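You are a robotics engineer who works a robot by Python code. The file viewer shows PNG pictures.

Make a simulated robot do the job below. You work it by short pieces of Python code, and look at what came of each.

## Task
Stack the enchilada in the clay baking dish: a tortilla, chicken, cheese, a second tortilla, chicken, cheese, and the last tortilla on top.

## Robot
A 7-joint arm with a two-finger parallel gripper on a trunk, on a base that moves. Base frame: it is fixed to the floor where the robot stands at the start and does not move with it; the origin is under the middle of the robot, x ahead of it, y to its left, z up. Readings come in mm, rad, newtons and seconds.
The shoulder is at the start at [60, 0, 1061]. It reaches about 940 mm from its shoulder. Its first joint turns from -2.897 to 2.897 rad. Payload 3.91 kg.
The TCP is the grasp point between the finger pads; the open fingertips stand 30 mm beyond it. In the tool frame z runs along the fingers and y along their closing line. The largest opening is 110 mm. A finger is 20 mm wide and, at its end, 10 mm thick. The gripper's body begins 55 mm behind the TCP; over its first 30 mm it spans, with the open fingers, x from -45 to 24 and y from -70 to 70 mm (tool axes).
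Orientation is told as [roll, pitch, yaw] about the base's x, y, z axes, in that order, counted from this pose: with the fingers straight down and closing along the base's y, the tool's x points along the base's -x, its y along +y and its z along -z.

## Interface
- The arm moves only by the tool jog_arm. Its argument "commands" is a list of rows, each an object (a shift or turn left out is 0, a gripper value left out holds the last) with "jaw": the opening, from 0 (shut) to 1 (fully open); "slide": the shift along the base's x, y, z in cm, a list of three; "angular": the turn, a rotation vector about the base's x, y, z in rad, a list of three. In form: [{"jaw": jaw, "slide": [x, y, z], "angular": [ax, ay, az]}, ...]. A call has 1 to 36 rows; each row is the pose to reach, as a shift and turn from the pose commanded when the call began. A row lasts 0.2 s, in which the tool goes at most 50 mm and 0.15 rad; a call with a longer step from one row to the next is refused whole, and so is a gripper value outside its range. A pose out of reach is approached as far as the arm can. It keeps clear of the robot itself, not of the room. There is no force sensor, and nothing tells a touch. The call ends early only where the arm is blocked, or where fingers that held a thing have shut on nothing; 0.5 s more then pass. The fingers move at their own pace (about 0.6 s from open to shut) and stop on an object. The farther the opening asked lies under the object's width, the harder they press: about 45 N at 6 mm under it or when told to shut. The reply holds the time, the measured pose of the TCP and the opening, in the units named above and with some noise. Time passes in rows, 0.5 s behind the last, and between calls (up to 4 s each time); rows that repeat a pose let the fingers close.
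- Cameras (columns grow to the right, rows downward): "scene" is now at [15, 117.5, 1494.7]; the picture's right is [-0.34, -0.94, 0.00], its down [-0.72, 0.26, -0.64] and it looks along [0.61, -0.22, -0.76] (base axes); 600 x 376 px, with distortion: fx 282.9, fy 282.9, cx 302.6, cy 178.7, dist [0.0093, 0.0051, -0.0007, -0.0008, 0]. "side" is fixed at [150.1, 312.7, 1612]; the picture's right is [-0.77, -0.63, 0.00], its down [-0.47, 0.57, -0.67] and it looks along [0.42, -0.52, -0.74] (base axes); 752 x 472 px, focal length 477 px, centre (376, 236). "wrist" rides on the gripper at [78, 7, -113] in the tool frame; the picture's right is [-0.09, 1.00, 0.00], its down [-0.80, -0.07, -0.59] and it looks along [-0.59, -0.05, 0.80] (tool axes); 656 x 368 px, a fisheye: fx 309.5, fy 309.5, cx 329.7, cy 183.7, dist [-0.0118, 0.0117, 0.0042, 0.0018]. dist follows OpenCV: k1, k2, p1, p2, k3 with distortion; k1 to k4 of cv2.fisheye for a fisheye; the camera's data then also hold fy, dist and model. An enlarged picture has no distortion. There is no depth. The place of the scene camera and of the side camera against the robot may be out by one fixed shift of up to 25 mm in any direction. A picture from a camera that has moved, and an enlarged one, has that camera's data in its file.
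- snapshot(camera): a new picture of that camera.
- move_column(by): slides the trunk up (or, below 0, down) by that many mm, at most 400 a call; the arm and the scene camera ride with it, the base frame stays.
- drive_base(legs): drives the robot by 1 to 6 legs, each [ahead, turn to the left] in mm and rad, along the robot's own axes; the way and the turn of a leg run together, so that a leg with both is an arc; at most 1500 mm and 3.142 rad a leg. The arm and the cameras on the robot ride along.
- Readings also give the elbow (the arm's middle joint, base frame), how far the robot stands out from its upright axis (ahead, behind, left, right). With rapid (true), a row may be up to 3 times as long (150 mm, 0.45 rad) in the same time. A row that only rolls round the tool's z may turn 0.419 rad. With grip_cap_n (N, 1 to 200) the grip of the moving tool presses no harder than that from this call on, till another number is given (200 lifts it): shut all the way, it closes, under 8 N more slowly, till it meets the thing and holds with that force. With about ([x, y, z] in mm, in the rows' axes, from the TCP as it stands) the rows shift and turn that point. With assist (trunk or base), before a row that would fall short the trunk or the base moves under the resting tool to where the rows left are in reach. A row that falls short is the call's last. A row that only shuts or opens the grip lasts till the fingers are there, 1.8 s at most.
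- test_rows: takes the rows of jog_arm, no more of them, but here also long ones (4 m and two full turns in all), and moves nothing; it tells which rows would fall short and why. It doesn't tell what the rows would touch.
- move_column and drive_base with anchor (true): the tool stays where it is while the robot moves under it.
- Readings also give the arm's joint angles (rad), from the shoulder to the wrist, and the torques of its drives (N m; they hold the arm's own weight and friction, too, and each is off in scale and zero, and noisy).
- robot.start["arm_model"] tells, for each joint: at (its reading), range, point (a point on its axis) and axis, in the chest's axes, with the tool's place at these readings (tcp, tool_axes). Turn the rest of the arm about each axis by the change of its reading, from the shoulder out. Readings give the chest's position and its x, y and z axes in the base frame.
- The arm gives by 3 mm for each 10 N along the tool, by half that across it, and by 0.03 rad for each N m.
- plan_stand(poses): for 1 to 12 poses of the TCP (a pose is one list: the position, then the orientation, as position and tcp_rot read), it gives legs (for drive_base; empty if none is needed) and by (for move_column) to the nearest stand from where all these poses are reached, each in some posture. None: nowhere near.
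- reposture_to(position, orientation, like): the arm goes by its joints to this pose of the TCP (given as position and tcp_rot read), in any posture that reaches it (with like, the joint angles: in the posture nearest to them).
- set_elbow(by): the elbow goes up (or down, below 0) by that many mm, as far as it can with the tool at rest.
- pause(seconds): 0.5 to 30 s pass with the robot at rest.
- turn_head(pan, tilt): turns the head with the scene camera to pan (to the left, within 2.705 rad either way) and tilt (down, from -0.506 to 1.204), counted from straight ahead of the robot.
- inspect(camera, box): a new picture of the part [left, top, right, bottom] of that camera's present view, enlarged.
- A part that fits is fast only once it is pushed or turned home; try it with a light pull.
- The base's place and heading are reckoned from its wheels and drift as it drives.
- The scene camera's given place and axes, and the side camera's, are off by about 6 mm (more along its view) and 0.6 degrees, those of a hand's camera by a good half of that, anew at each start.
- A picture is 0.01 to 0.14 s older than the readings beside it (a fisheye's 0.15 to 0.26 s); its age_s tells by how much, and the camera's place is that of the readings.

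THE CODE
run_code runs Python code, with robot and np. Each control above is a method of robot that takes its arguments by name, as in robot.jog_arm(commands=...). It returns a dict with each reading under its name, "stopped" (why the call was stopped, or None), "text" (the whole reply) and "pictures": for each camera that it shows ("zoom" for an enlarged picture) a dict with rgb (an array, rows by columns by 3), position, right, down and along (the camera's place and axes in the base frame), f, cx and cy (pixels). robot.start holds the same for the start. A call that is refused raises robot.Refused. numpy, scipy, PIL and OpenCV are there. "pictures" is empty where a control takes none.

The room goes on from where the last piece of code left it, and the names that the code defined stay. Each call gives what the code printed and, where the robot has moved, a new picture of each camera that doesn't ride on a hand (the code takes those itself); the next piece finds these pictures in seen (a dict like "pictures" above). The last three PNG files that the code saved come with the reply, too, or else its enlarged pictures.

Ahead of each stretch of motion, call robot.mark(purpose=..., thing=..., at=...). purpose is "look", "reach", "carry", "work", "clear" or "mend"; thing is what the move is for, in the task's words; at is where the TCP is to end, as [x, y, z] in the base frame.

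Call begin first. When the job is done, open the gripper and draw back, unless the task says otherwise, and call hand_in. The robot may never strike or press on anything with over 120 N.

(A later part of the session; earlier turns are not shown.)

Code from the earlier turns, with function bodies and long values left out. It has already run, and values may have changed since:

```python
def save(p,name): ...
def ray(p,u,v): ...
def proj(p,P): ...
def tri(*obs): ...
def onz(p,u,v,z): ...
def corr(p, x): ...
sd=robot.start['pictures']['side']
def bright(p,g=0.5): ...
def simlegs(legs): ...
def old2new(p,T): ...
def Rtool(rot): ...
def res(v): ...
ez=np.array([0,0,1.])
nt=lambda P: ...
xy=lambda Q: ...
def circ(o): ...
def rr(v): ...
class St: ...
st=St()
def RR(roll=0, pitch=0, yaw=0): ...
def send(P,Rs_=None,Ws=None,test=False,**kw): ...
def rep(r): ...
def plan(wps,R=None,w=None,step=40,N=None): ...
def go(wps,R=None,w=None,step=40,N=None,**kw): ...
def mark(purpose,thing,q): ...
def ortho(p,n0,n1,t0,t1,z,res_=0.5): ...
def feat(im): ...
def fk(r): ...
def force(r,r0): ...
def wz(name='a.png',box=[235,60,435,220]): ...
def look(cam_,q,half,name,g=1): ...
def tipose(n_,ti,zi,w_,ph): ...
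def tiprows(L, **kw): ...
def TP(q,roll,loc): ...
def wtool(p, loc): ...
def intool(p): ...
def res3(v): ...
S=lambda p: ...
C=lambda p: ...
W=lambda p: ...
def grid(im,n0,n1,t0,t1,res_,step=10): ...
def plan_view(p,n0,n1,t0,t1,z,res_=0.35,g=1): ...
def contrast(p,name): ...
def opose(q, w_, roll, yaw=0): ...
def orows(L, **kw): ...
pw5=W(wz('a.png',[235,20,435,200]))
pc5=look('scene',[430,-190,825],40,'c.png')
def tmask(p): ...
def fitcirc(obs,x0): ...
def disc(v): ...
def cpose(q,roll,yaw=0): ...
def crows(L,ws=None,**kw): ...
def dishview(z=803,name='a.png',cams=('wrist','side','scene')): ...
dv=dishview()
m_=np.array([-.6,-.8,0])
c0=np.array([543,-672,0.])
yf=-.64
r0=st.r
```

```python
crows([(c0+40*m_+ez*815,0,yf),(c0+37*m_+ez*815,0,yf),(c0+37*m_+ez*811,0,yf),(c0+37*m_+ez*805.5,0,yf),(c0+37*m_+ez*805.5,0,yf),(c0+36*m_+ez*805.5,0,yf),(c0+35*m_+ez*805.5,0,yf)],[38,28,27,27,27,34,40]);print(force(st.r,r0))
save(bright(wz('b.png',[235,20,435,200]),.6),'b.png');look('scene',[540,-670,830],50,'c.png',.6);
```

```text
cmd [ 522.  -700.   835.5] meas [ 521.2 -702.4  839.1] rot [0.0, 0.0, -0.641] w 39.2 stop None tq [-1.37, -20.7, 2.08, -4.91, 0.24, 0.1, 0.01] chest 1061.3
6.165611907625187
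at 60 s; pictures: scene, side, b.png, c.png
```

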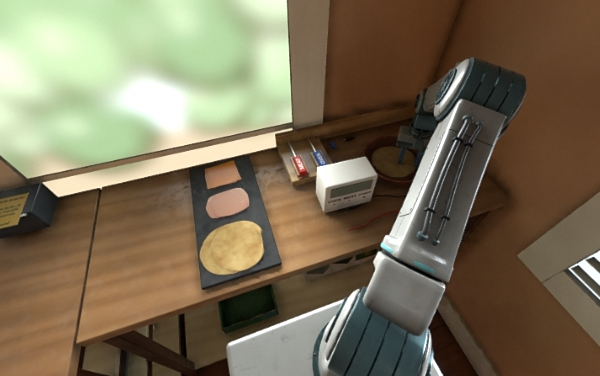

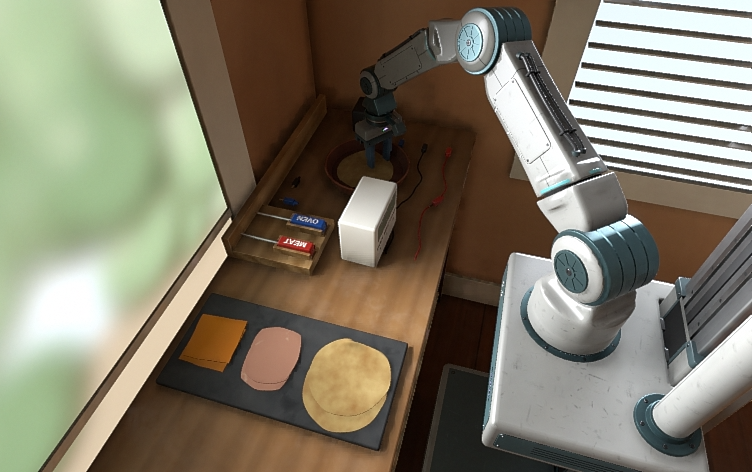

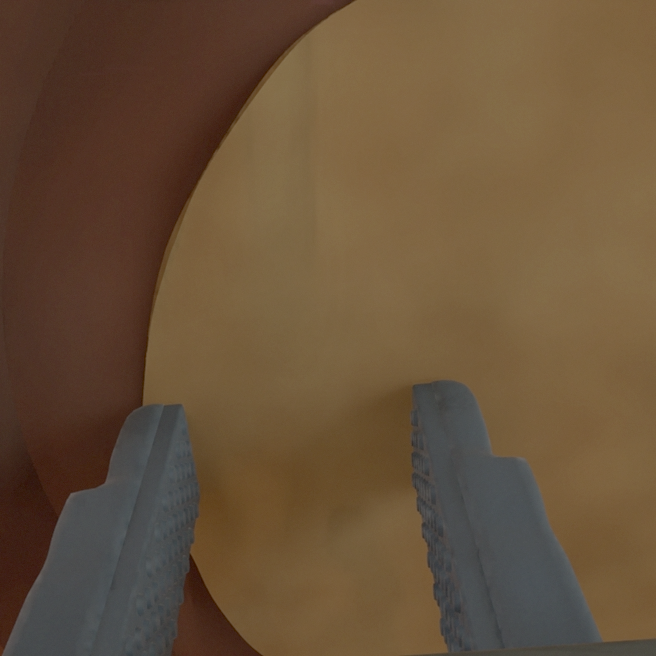

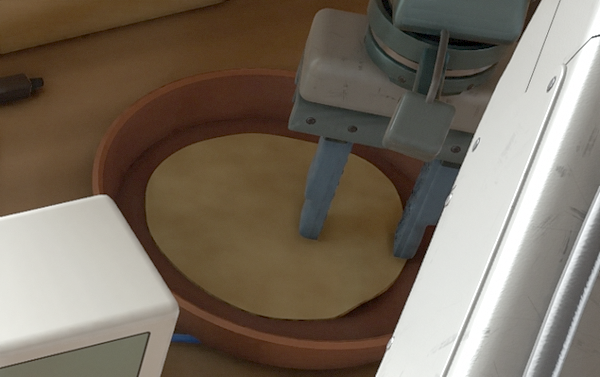

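```python
ps8=look('side',[610,-140,812],90,'b.png');pc8=look('scene',[610,-140,812],58,'c.png')
save({'rgb':np.hstack([plan_view(p,490,740,-235,-40,815,.35,.8) for p in (ps8,pc8)])},'a.png')
pp=look('scene',[400,-200,810],50,'c.png')
for z in (808,):print([nt(onz(pc5,a_,b_,z)) for a_,b_ in[(355,175),(416,376)]])
for z in (796,798,800,802):print(z,[nt(onz(pw5,a_,b_,z)) for a_,b_ in[(227,0),(190,205),(153,395)]])
pp1=look('side',[620,-380,812],70,'b.png');pp2=look('scene',[620,-380,812],45,'c.png')
```

```text
[array([ 440.9, -211.2,  808. ]), array([ 355.3, -210.6,  808. ])]
796 [array([ 379.2, -207.3,  796. ]), array([ 412.7, -206.8,  796. ]), array([ 448.5, -206.8,  796. ])]
798 [array([ 379.7, -208.7,  798. ]), array([ 412.7, -208.1,  798. ]), array([ 448.1, -208.2,  798. ])]
800 [array([ 380.3, -210. ,  800. ]), array([ 412.8, -209.5,  800. ]), array([ 447.6, -209.6,  800. ])]
802 [array([ 380.8, -211.4,  802. ]), array([ 412.9, -210.9,  802. ]), array([ 447.2, -210.9,  802. ])]
at 60 s; pictures: a.png, b.png, c.png
```

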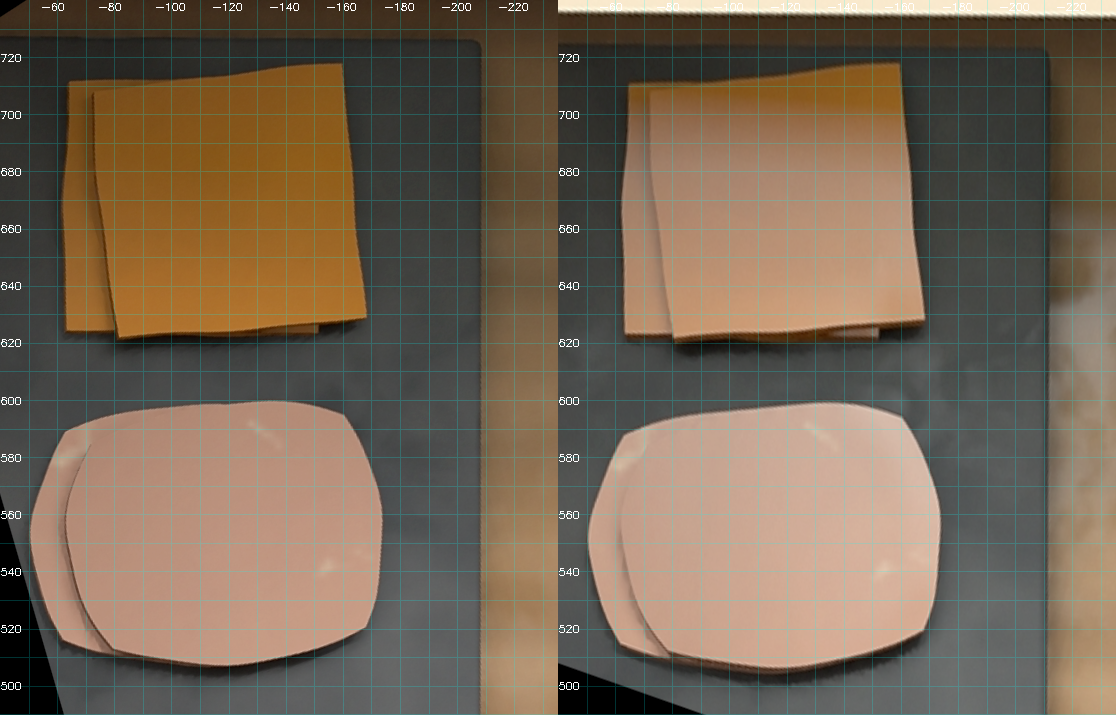

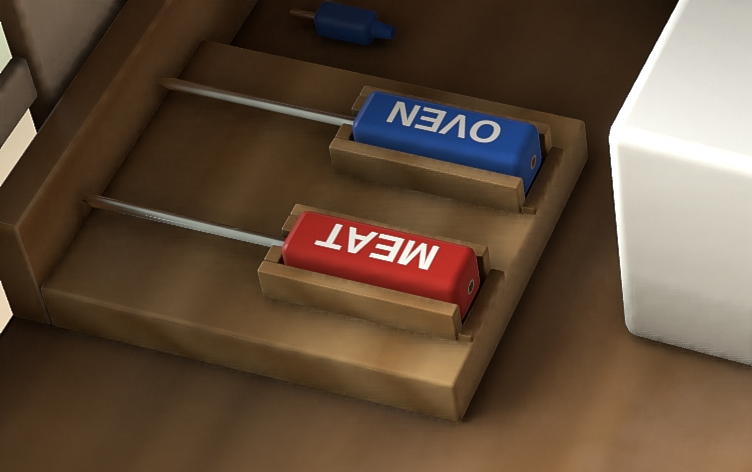

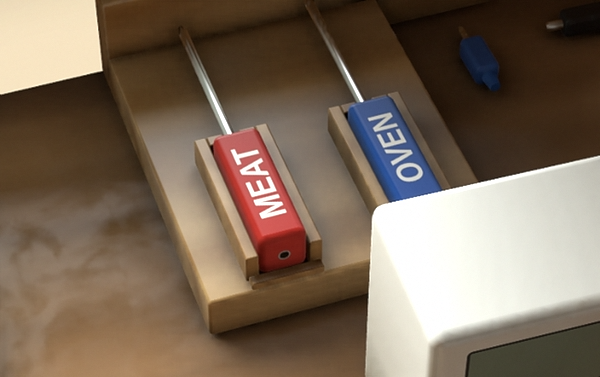

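```python
for nm,a_,b_ in [('tray bottom',(461,422),(212,334)),('tray top',(455,387),(209,304)),('tray back',(43,286),(109,61)),('socket',(472,287),(284,255)),('cradle',(262,261),(195,140))]:
    X,e=tri((pp1,*a_),(pp2,*b_));print(nm,nt(X),e)
def upose(q,w_,roll,yaw=0):
    # TCP for the upper (inner) finger's pad edge at q
    return opose(q,-w_,roll,yaw)
def urows(L,**kw):
    return send([upose(*l[:4]) for l in L],[RR(l[2],0,l[3]) for l in L],[l[4] if len(l)>4 else l[1]+1 for l in L],**kw)
mark('clear','tortilla',[545,-660,930])
go([st.p+[0,0,25],[548,-660,935]],R=RR(0,0,-.3),w=46,N=4)
dv=dishview(808)
tgt=upose([552,-164,822],54,.15)
mark('reach','chicken',upose([552,-164,812],54,.15))
go([[570,-540,985],[570,-360,980],[555,-215,905],tgt],R=RR(.15,0,0),w=55,step=42);r0=st.r
pw6=W(wz('b.png',[235,20,435,200]));look('scene',[552,-160,815],45,'c.png');
print(nt(onz(pw6,*proj(pw6,xy([552,-174,814]))[0],814)),proj(pw6,xy([552,-174,814])),proj(pw6,xy([552,-211.5,808])))
```

```text
tray bottom [ 559.6 -313.6  797.5] [0.2, 0.2]
tray top [ 559.2 -312.9  820.5] [0.1, 0.1]
tray back [ 733.2 -314.   821.1] [0.3, 0.3]
socket [ 566.2 -352.2  832.4] [0.1, 0.1]
cradle [ 644.6 -334.2  841.2] [1.0, 1.0]
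cmd [ 548. -660.  935.] meas [ 548.9 -660.8  936.9] rot [-0.002, 0.004, -0.301] w 46.4 stop None tq [0.39, -23.3, 2.47, -7.32, 0.09, 0.17, -0.06] chest 1060.0
cmd [ 552.  -195.2  847.6] meas [ 553.8 -197.4  847.2] rot [0.151, 0.002, 0.004] w 55.3 stop None tq [0.33, -19.32, 3.46, -4.99, 0.02, 0.09, -0.04] chest 1060.8
[ 552. -174.  814.] [[392.2 420.2]] [[189.2 435.8]]
at 65 s; pictures: scene, side, a.png, b.png, c.png
```

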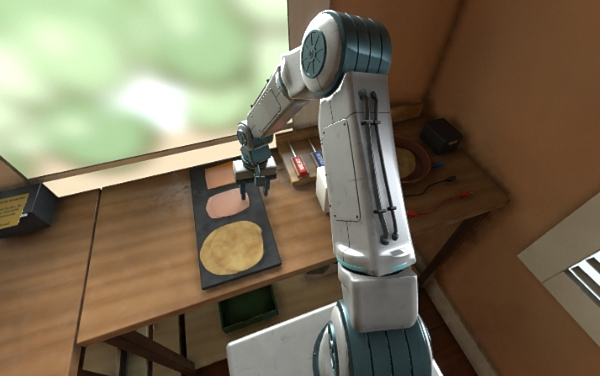

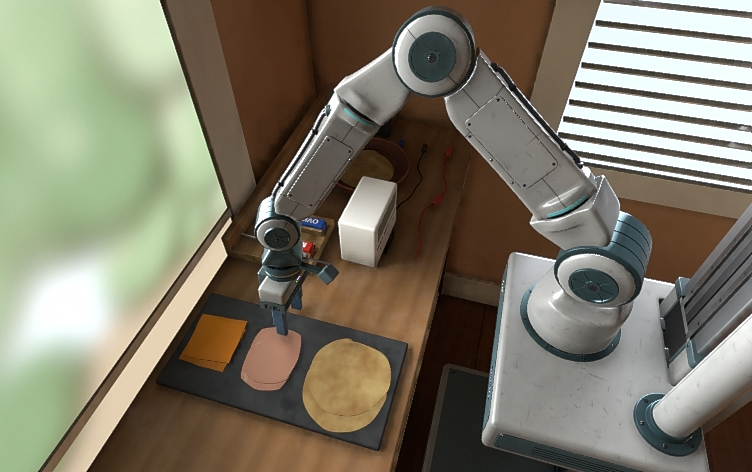

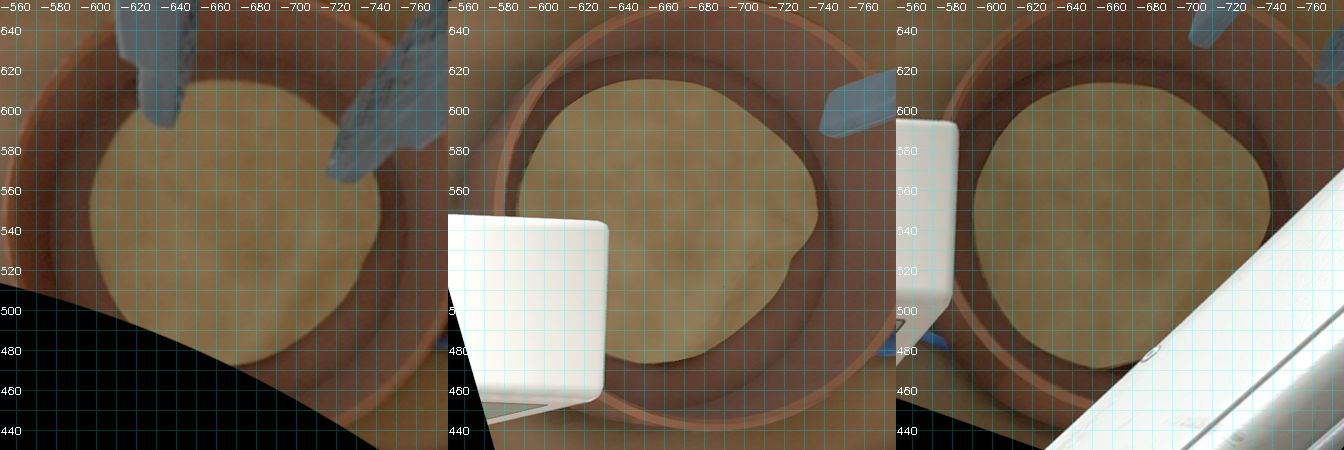

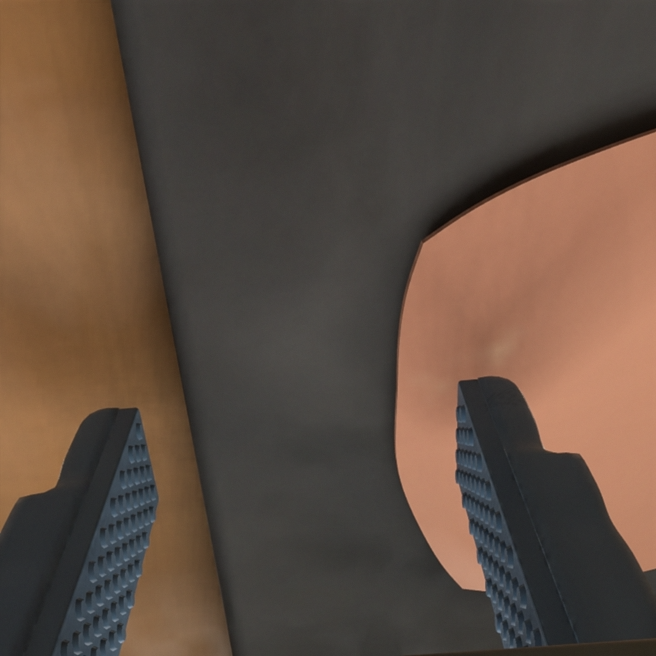

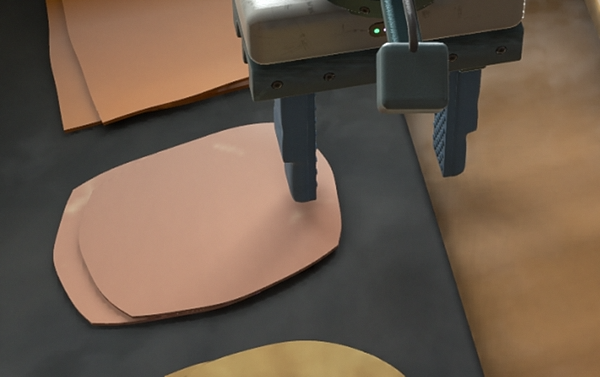

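```python
urows([([551,-162.5,814],54,.15,0),([551,-162.5,811.5],54,.15,0)]);print(force(st.r,r0))
wz('a.png',[235,20,435,200])
urows([([551,-170,811.5],52,.15,0),([551,-183,811.5],44,.17,0),([551,-197,811.5],35,.2,0),([551,-207,811.5],27,.24,0)]);print(force(st.r,r0))
wz('b.png',[235,20,435,200]);look('scene',[552,-160,815],45,'c.png');
```

```text
cmd [ 551.  -193.7  837.1] meas [ 551.3 -194.5  840.5] rot [0.154, 0.001, 0.005] w 55.7 stop None tq [0.16, -16.6, 2.66, -3.64, 0.03, -0.04, -0.03] chest 1061.0
6.025056415240678
cmd [ 551.  -227.2  837.4] meas [ 551.  -228.3  838. ] rot [0.249, -0.003, -0.003] w 39.6 stop None tq [1.11, -18.86, 3.09, -4.67, 0.08, 0.15, -0.05] chest 1060.8
1.28220152052406
at 68 s; pictures: scene, side, a.png, b.png, c.png
```

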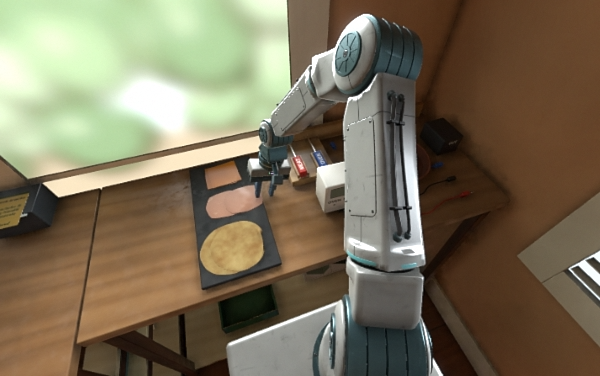

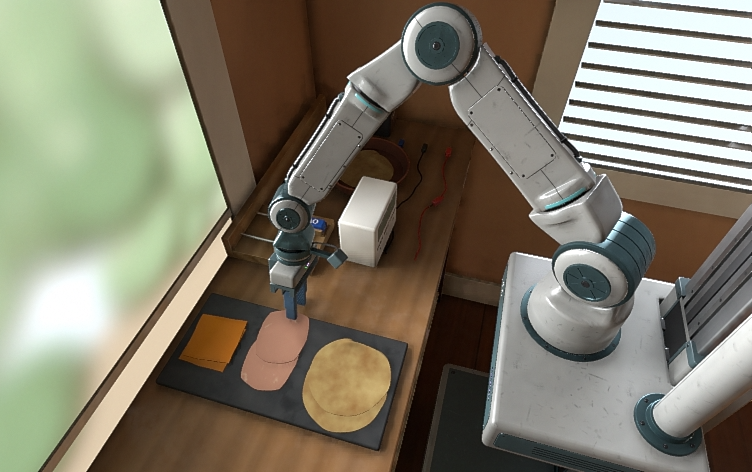

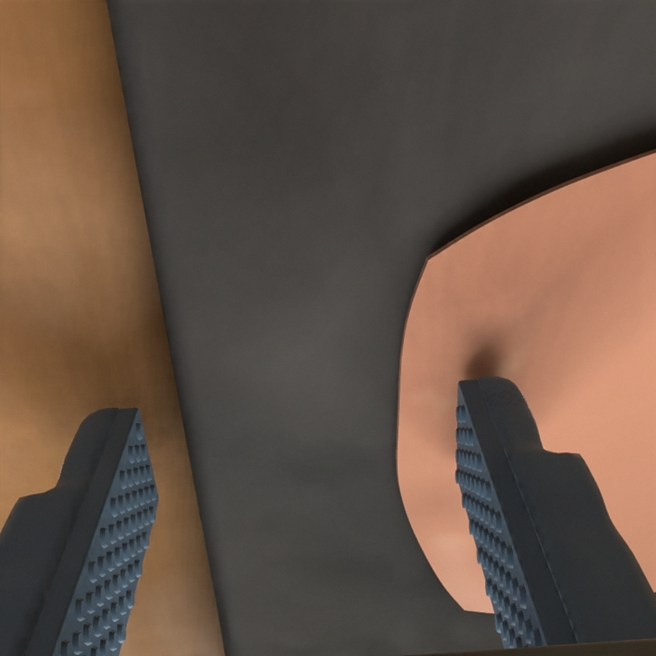

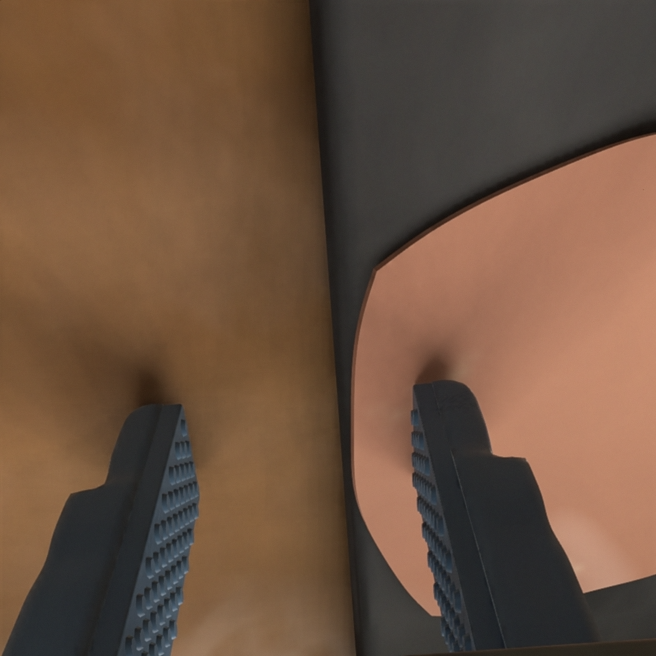

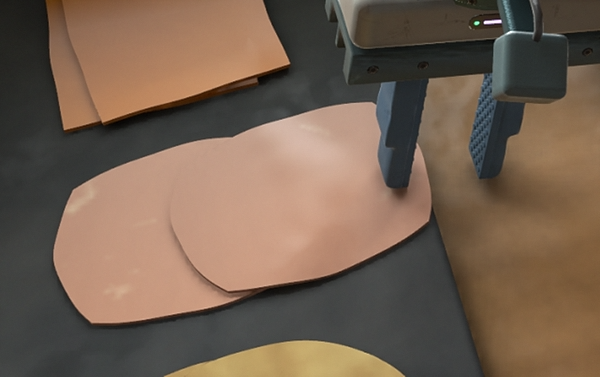

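```python
send([st.p],None,[28])
urows([([551,-209,812],21,.3,0,15),([551,-210,812],15,.38,0,15),([551,-210,812],15,.42,0,15)]);print(force(st.r,r0))
wz('b.png',[235,20,435,200]);look('scene',[552,-190,815],35,'c.png');
```

```text
cmd [ 551.  -227.2  837.4] meas [ 551.3 -227.5  839.1] rot [0.246, 0.002, -0.003] w 29.0 stop None tq [0.55, -18.1, 2.21, -3.85, -0.21, 0.21, 0.03] chest 1060.8
cmd [ 551.  -229.1  836.3] meas [ 552.  -229.7  838. ] rot [0.426, -0.003, -0.003] w 15.1 stop None tq [1.01, -18.72, 2.94, -3.38, -0.19, 0.24, 0.01] chest 1060.9
2.712176644584759
at 69 s; pictures: scene, side, b.png, c.png
```

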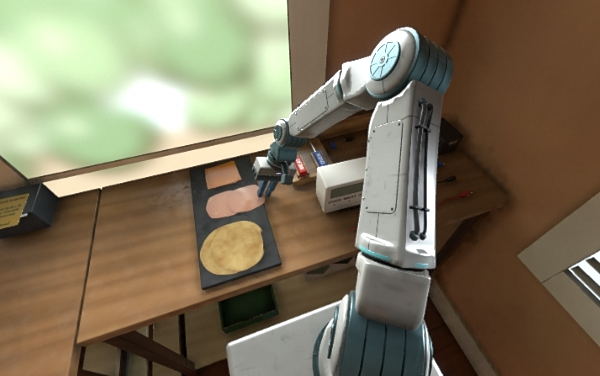

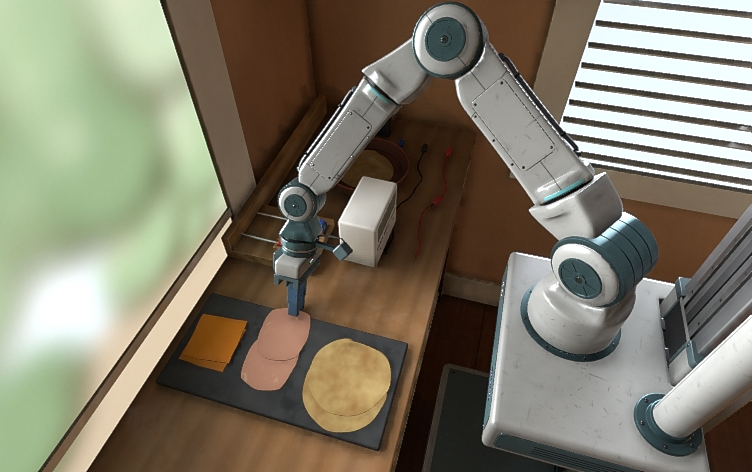

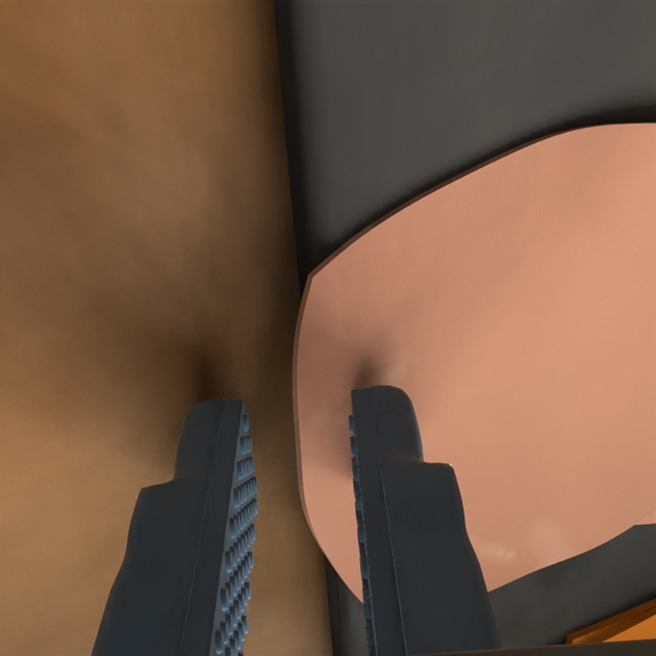

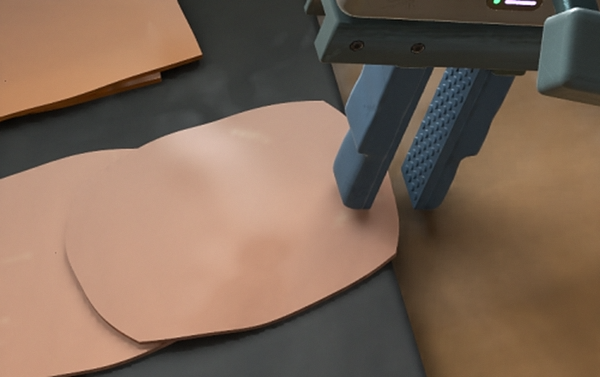

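```python
urows([([551,-211,812],15,.48,0,0),([551,-211.5,812],12,.56,0,0),([551,-211.5,812.3],9,.62,0,0),([551,-211.5,812.6],6,.62,0,0),([551,-211.5,813],3,.62,0,0)]);print(force(st.r,r0))
wz('b.png',[260,70,400,180]);look('scene',[552,-190,815],35,'c.png');
```

```text
cmd [ 551.  -230.2  836.5] meas [ 550.4 -232.4  836.2] rot [0.623, -0.001, -0.001] w 1.9 stop None tq [-1.09, -19.38, 6.92, -2.86, 0.57, 0.15, 0.04] chest 1060.8
-3.9909233906363446
at 71 s; pictures: scene, side, b.png, c.png
```

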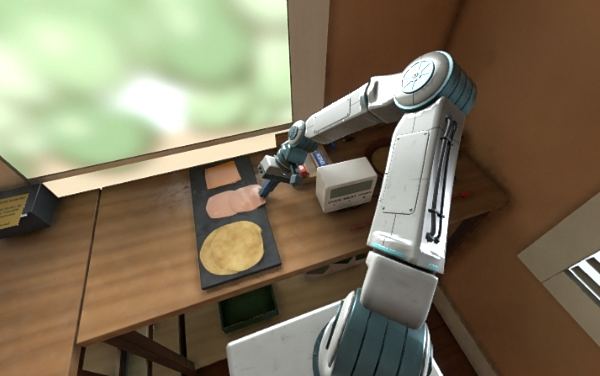

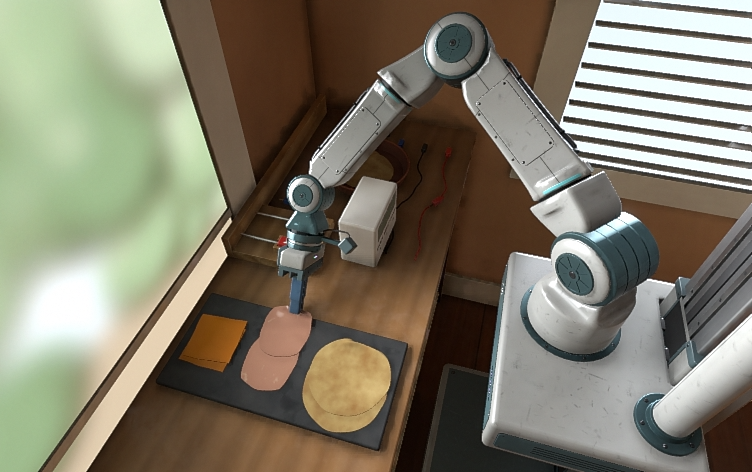

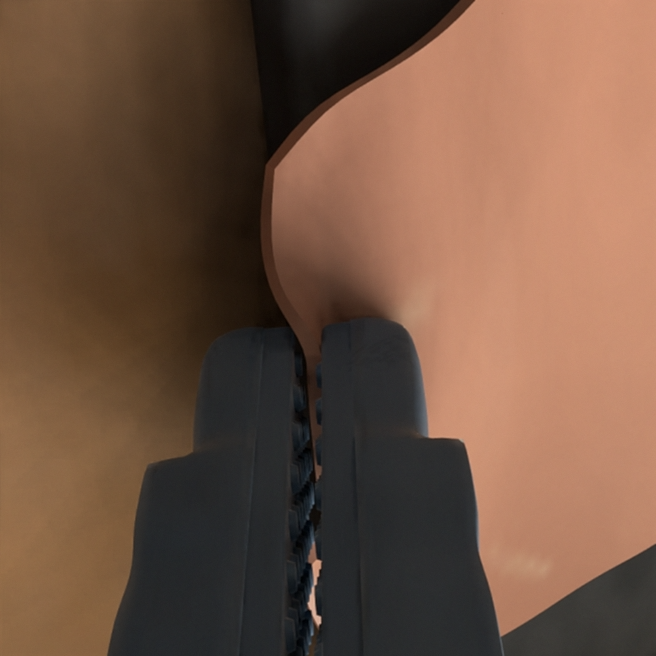

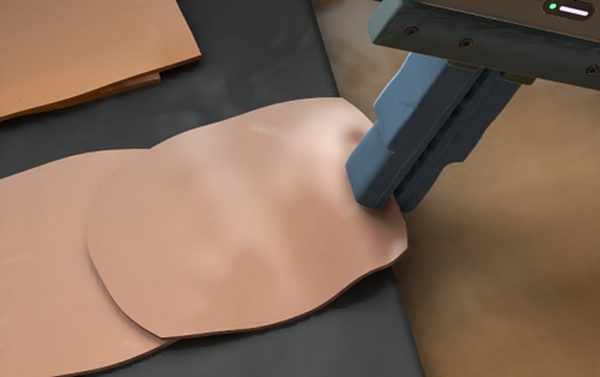

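```python
pp=look('scene',[552,-190,815],35,'c.png');print([nt(onz(pp,a_,b_,815)) for a_,b_ in[(86,235),(162,336),(341,97),(407,246)]])
mark('carry','chicken',cpose([544,-716,820],.3))
go([cpose([551,-200,850],.5),cpose([553,-180,900],.4),cpose([558,-200,950],.3)],R=RR(.3,0,0),N=7)
save(robot.snapshot(camera='wrist')['pictures']['wrist'],'a.png');ps6=look('side',[555,-170,880],90,'b.png');pc6=look('scene',[555,-170,880],55,'c.png');
```

```text
[array([ 560.8, -115.2,  815. ]), array([ 510.9, -132.2,  815. ]), array([ 591.4, -212. ,  815. ]), array([ 519.5, -218.2,  815. ])]
cmd [ 558.  -208.9  978.7] meas [ 559.  -209.6  980.1] rot [0.3, 0.005, 0.001] w 1.9 stop None tq [-0.15, -16.44, 3.85, -6.55, 0.18, 0.01, 0.02] chest 1060.9
at 75 s; pictures: scene, side, a.png, b.png, c.png
```

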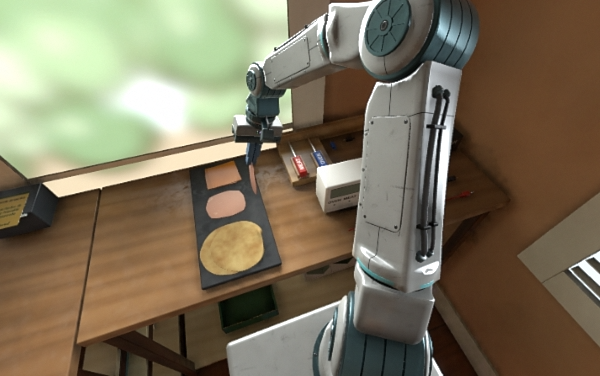

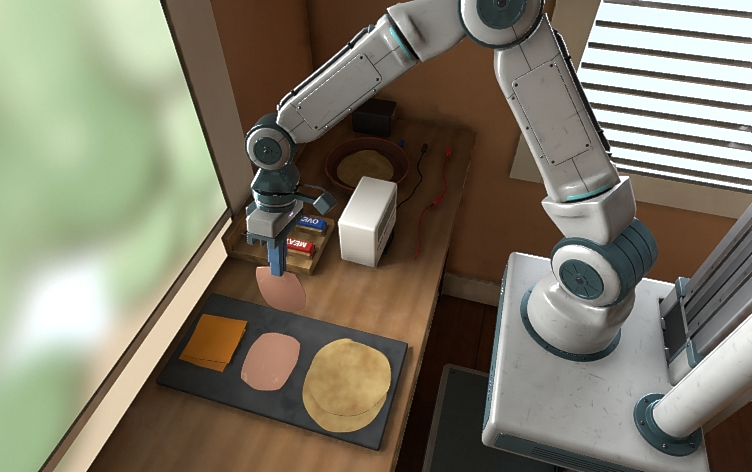

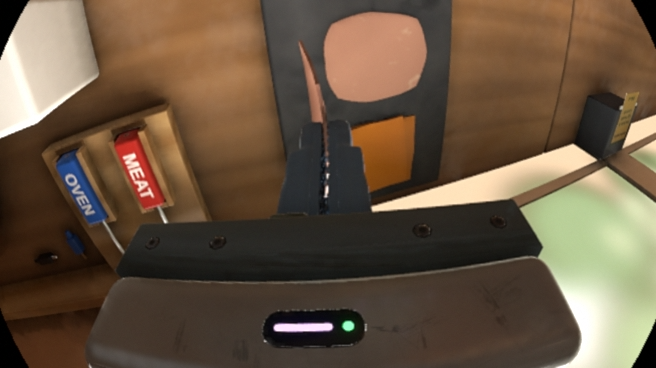

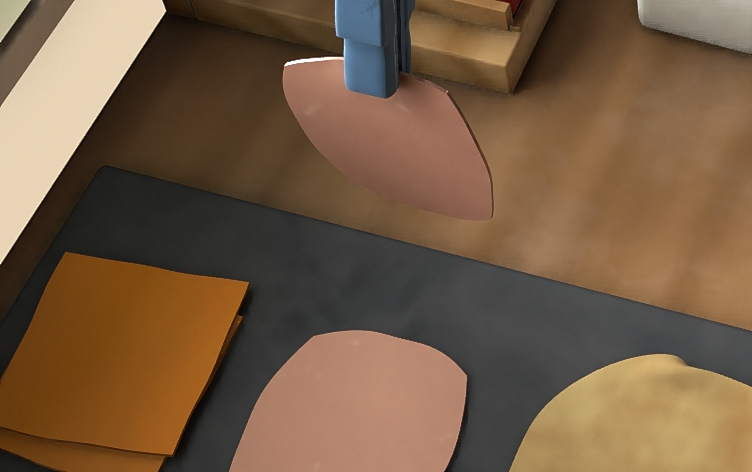

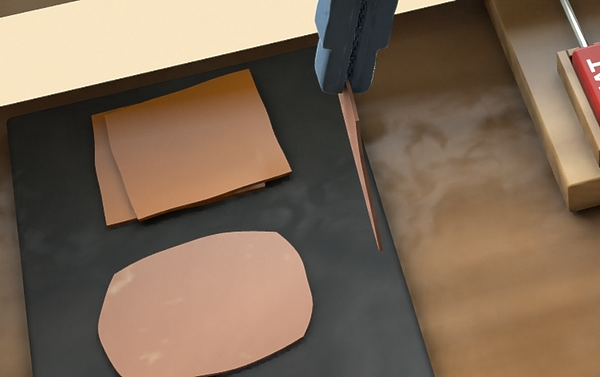

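```python
def lay(n_,tend,L,zf,via,zend=10,roll=.4,yaw=0,extra=4):
    t0=tend+L+extra
    prof=[(1.2,.0),(1.0,.07),(.875,.22),(.75,.39),(.62,.56),(.48,.72),(.34,.86),(.21,.96)]
    wps=[cpose(q,roll) for q in via]+[cpose([n_,t0-dd*L,zf+h*L],roll,yaw) for h,dd in prof[:1]]
    Q=np.array([st.p]+wps);s_=np.r_[0,np.cumsum(np.linalg.norm(np.diff(Q,axis=0),axis=1))]
    N=int(np.ceil(s_[-1]/34));P,Rs_,_=plan(wps,RR(roll,0,yaw),N=N);P=list(P)
    for h,dd in prof[1:]:
        P.append(cpose([n_,t0-dd*L,zf+h*L],roll,yaw));Rs_.append(RR(roll,0,yaw))
    P.append(cpose([n_,tend,zf+zend],roll-.05,yaw));Rs_.append(RR(roll-.05,0,yaw))
    return send(P,Rs_)
lay(542,-709,100,810,[[590,-330,985],[590,-500,985],[555,-585,955]])
dv=dishview(811);look('scene',[540,-670,830],50,'c.png',.6);save(bright(dv['wrist'],.6),'b.png')
```

```text
cmd [ 542.  -719.3  848.2] meas [ 541.7 -720.5  847.6] rot [0.354, 0.001, -0.001] w 1.9 stop None tq [-0.68, -26.77, 3.89, -6.31, 0.35, 0.38, -0.07] chest 1061.3
at 81 s; pictures: scene, side, a.png, c.png, b.png
```

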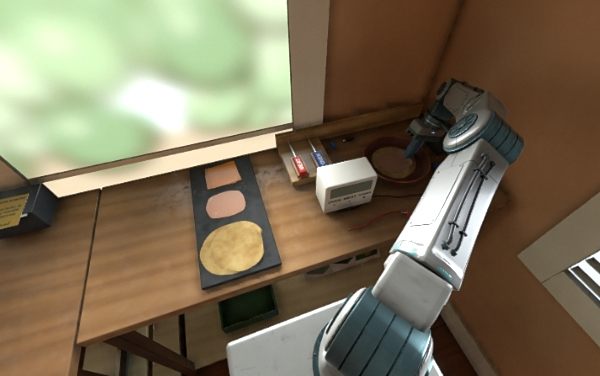

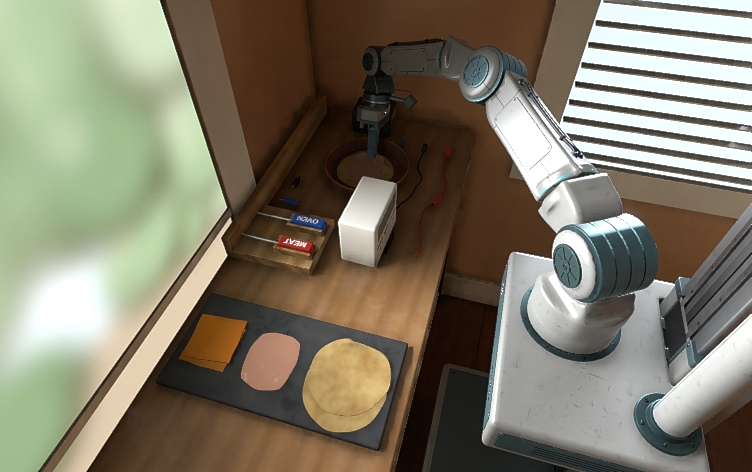

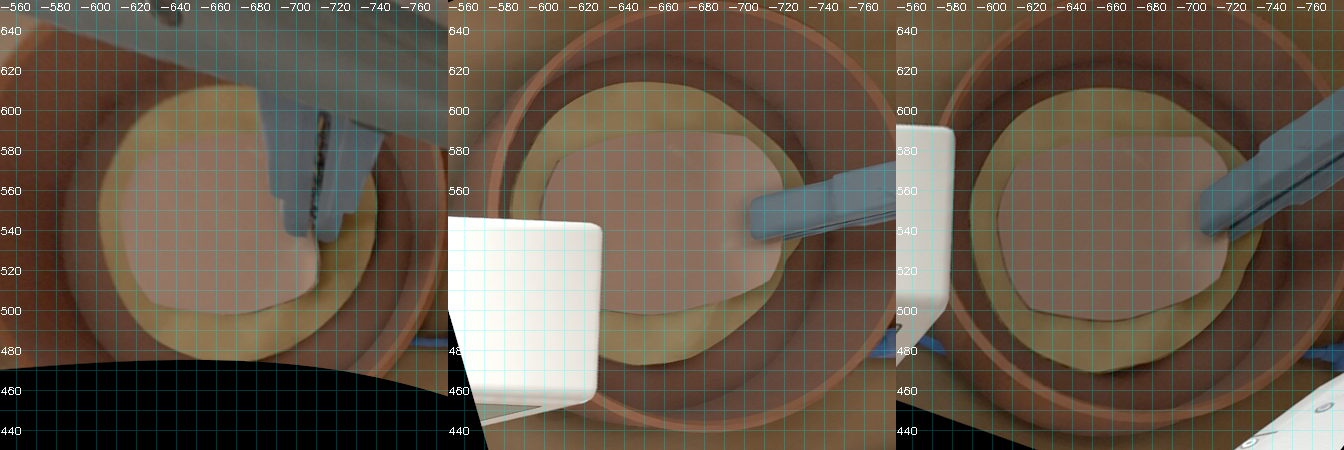

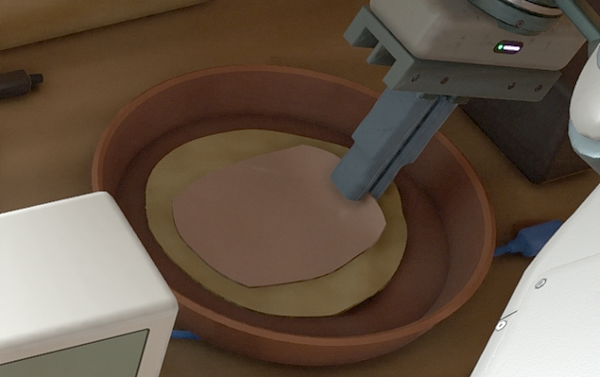

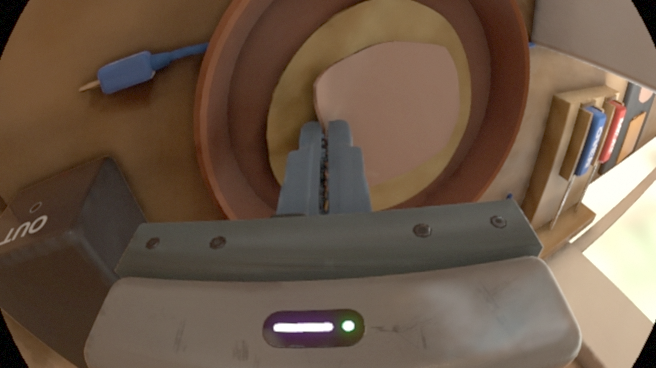

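```python
def release(thing,n_,tend,z,roll=.35,yaw=0,w_=20):
    mark('clear',thing,cpose([n_+4,tend+30,z+80],.15))
    crows([([n_,tend-1,z],roll,yaw),([n_,tend-4,z],roll,yaw),([n_,tend-8,z+2],roll-.05,yaw),([n_,tend-10,z+14],roll-.1,yaw),([n_,tend-3,z+42],.2,yaw/2),([n_+4,tend+24,z+76],.15,0)],[w_]*6)
release('chicken',542,-709,820)
dv=dishview(812)
print('window corner',nt(tri((S(sd),231,215),(C(seen['scene']),292,124))[0]))
mark('reach','cheese',upose([670,-153,812],62,.13))
go([[580,-540,975],[625,-370,975],[664,-215,900],upose([670,-153,822],62,.13)],R=RR(.13,0,0),w=62,step=42);r0=st.r
pw6=W(wz('b.png',[235,20,435,200]));look('scene',[670,-160,815],45,'c.png');
print(proj(pw6,xy([670,-164,814])),proj(pw6,xy([670,-211.5,808])))
```

```text
cmd [ 546.  -689.5  925.7] meas [ 546.7 -691.3  924.3] rot [0.151, -0.004, -0.001] w 19.8 stop None tq [-0.32, -25.09, 4.11, -6.59, 0.07, 0.13, -0.01] chest 1060.6
window corner [ 760.7 -376.   868.6]
cmd [ 670.  -187.6  847.7] meas [ 669.6 -189.2  846.9] rot [0.133, -0.001, 0.002] w 62.9 stop None tq [0.47, -24.39, 4.41, -5.82, 0.16, -0.05, -0.02] chest 1061.3
[[414.8 416.6]] [[157.5 438.1]]
at 87 s; pictures: scene, side, a.png, b.png, c.png
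```

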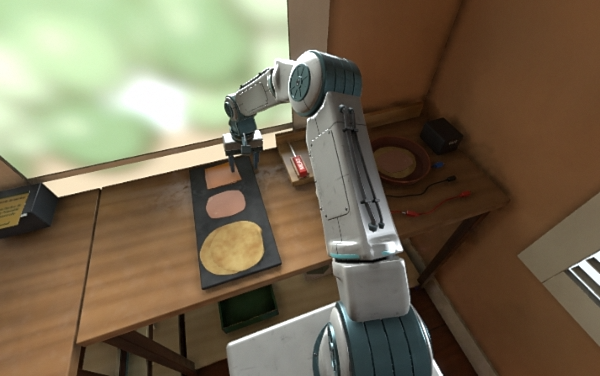

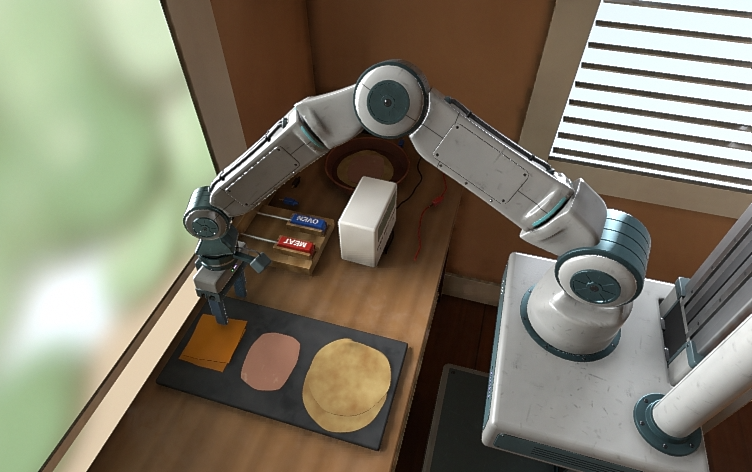

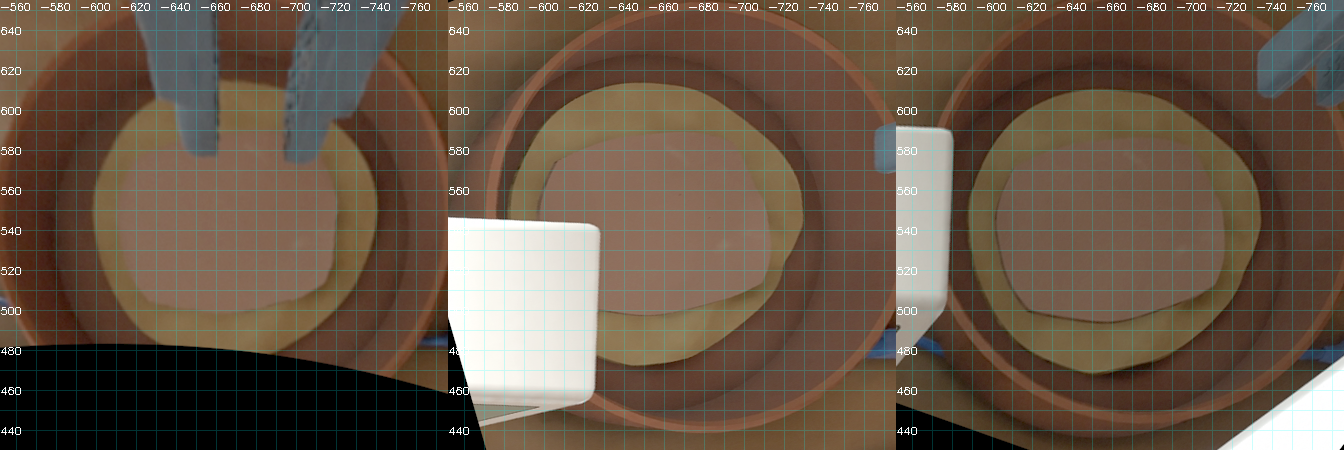

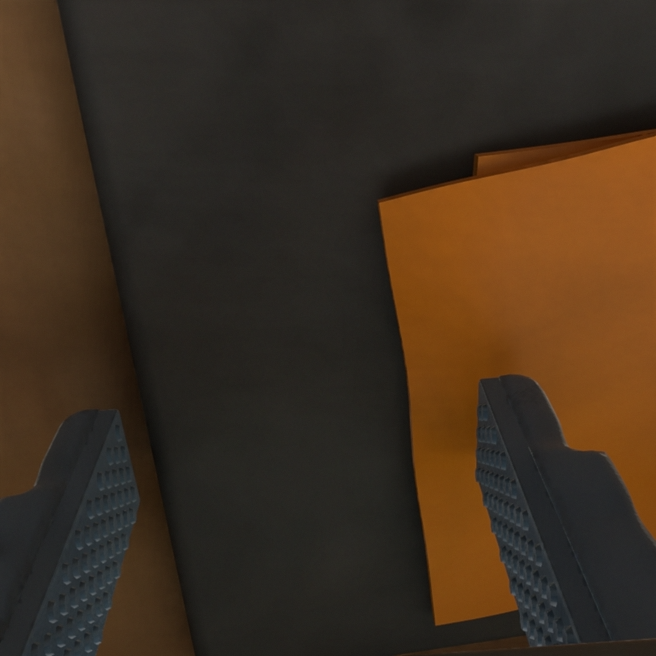

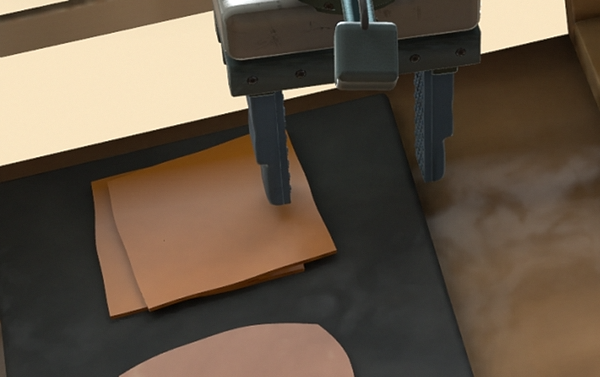

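```python
urows([([671,-153,815],62,.13,0,62),([671,-153,811.5],62,.13,0,62),([671,-155,811],62,.13,0,62),([671,-168,811],62,.12,0,62),([671,-180,811],62,.1,0,62),([671,-188,811],58,.08,0,15),([671,-204,811.5],26,.08,0,15),([671,-209.5,811.5],15,.1,0,15)]);print(force(st.r,r0))
wz('b.png',[235,20,435,200]);look('scene',[670,-160,815],45,'c.png');
```

```text
cmd [ 671.  -220.   840.6] meas [ 670.6 -222.3  841.7] rot [0.105, -0.002, -0.0] w 49.4 stop None tq [0.01, -23.47, 4.19, -6.19, 0.13, 0.08, -0.05] chest 1061.4
1.1078886013393734
at 91 s; pictures: scene, side, b.png, c.png
```

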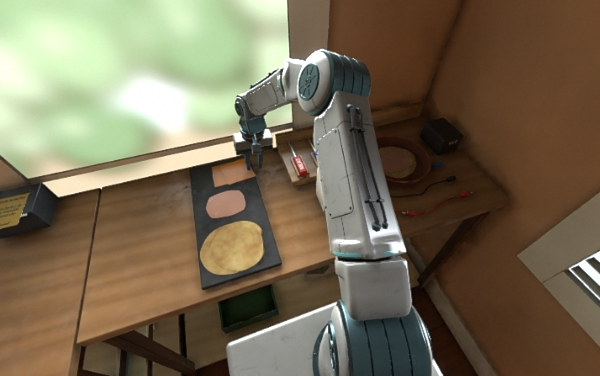

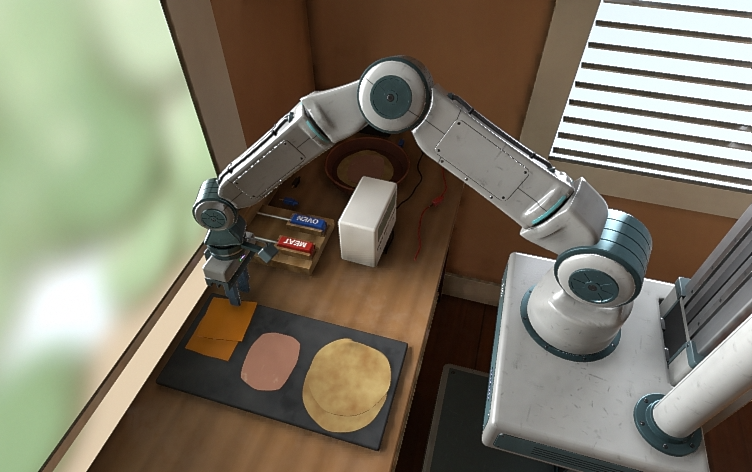

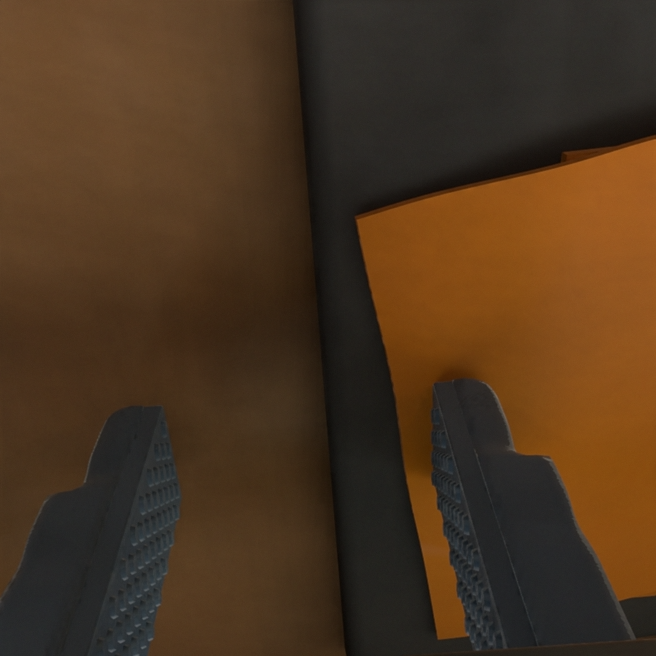

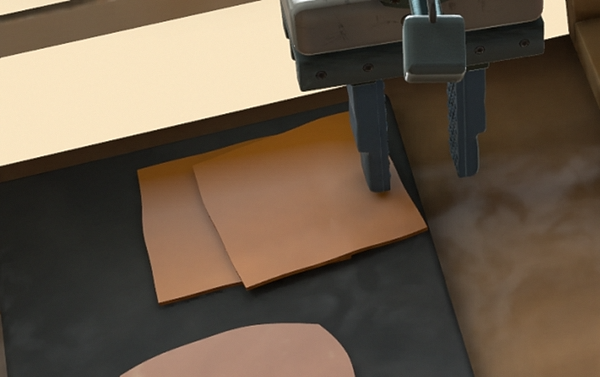

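```python
send([st.p+[0,1,6]],[RR(.06)],[18])
send([st.p],None,[18])
if st.r['gripper_width']<21:
    urows([([672,-192,817,],18,.03,0,18),([672,-186,815],18,.02,0,18),([672,-186,809.5],18,.02,0,18),([672,-190,809.5],18,.02,0,18),([672,-200,809.5],18,.05,0,18),([672,-208,809.8],18,.16,0,18),([672,-210,810.2],18,.28,0,18),([672,-210,810.5],18,.38,0,18)]);print(force(st.r,r0))
wz('b.png',[235,20,435,200]);look('scene',[670,-180,815],40,'c.png');
```

```text
cmd [ 671.  -219.   846.6] meas [ 670.9 -220.2  848. ] rot [0.062, 0.002, -0.002] w 18.1 stop None tq [-0.52, -23.76, 3.78, -6.42, 0.01, 0.17, 0.0] chest 1061.4
cmd [ 671.  -219.   846.6] meas [ 670.6 -220.   848.2] rot [0.062, 0.002, -0.002] w 18.1 stop None tq [-0.16, -23.87, 3.85, -6.13, 0.05, 0.05, -0.01] chest 1061.5
cmd [ 672.  -229.5  835. ] meas [ 671.6 -228.3  839.3] rot [0.385, 0.002, 0.0] w 16.5 stop None tq [1.99, -19.87, 3.14, -5.09, -0.37, -0.17, -0.02] chest 1060.6
7.204888081522459
at 94 s; pictures: scene, side, b.png, c.png
```

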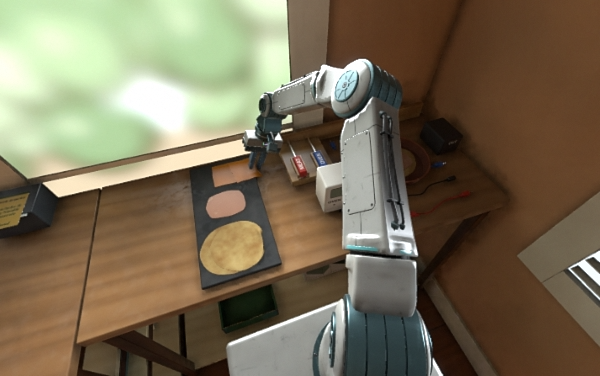

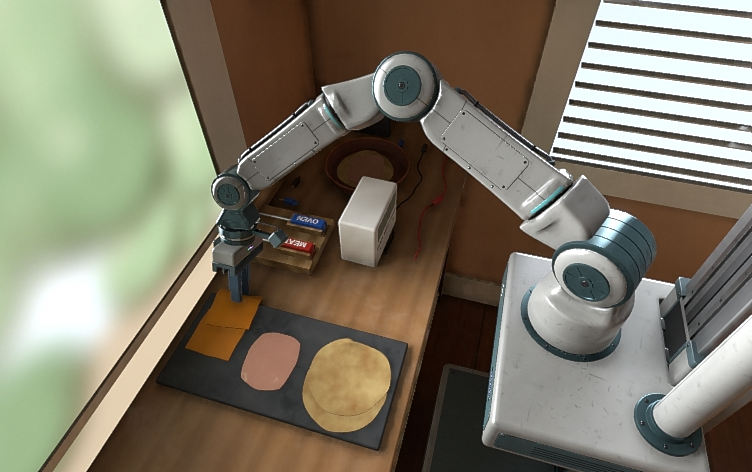

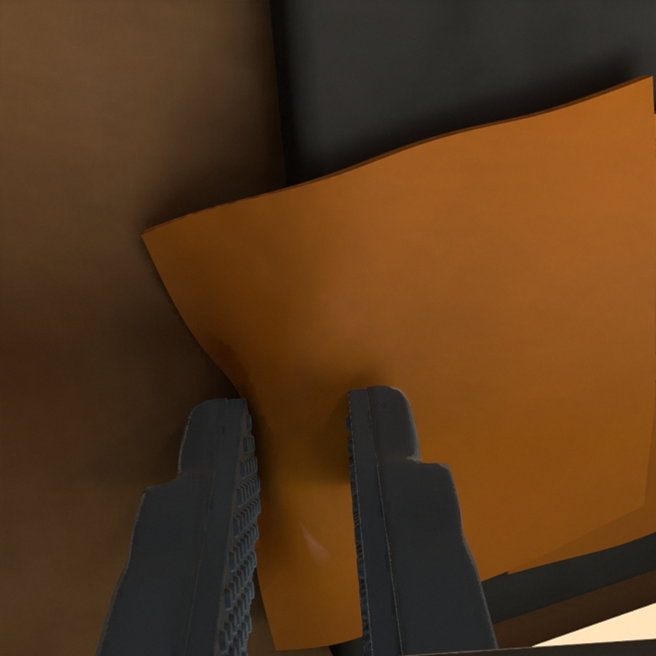

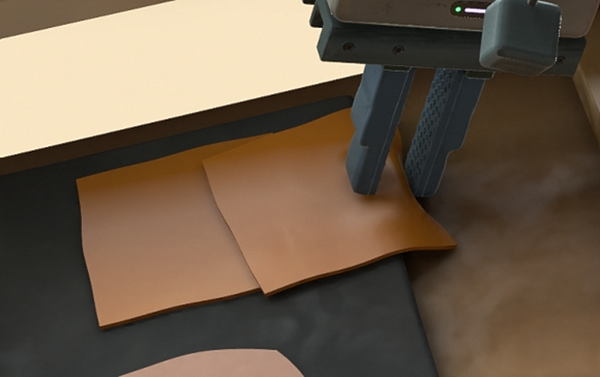

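```python
urows([([672,-209,811.5],21,.32,0,26),([672,-208.5,812],26,.28,0,26),([672,-208.5,812],26,.28,0,26)]);print(force(st.r,r0))
pw7=W(wz('a.png',[235,20,435,210]));ps7=look('side',[670,-190,815],50,'b.png');pc7=look('scene',[670,-180,815],40,'c.png');
```

```text
cmd [ 672.  -229.3  837.2] meas [ 672.5 -229.9  839.2] rot [0.288, -0.001, 0.004] w 23.8 stop None tq [0.93, -22.74, 3.44, -4.92, -0.26, 0.0, 0.01] chest 1060.4
3.304083239500998
at 95 s; pictures: scene, side, a.png, b.png, c.png
```

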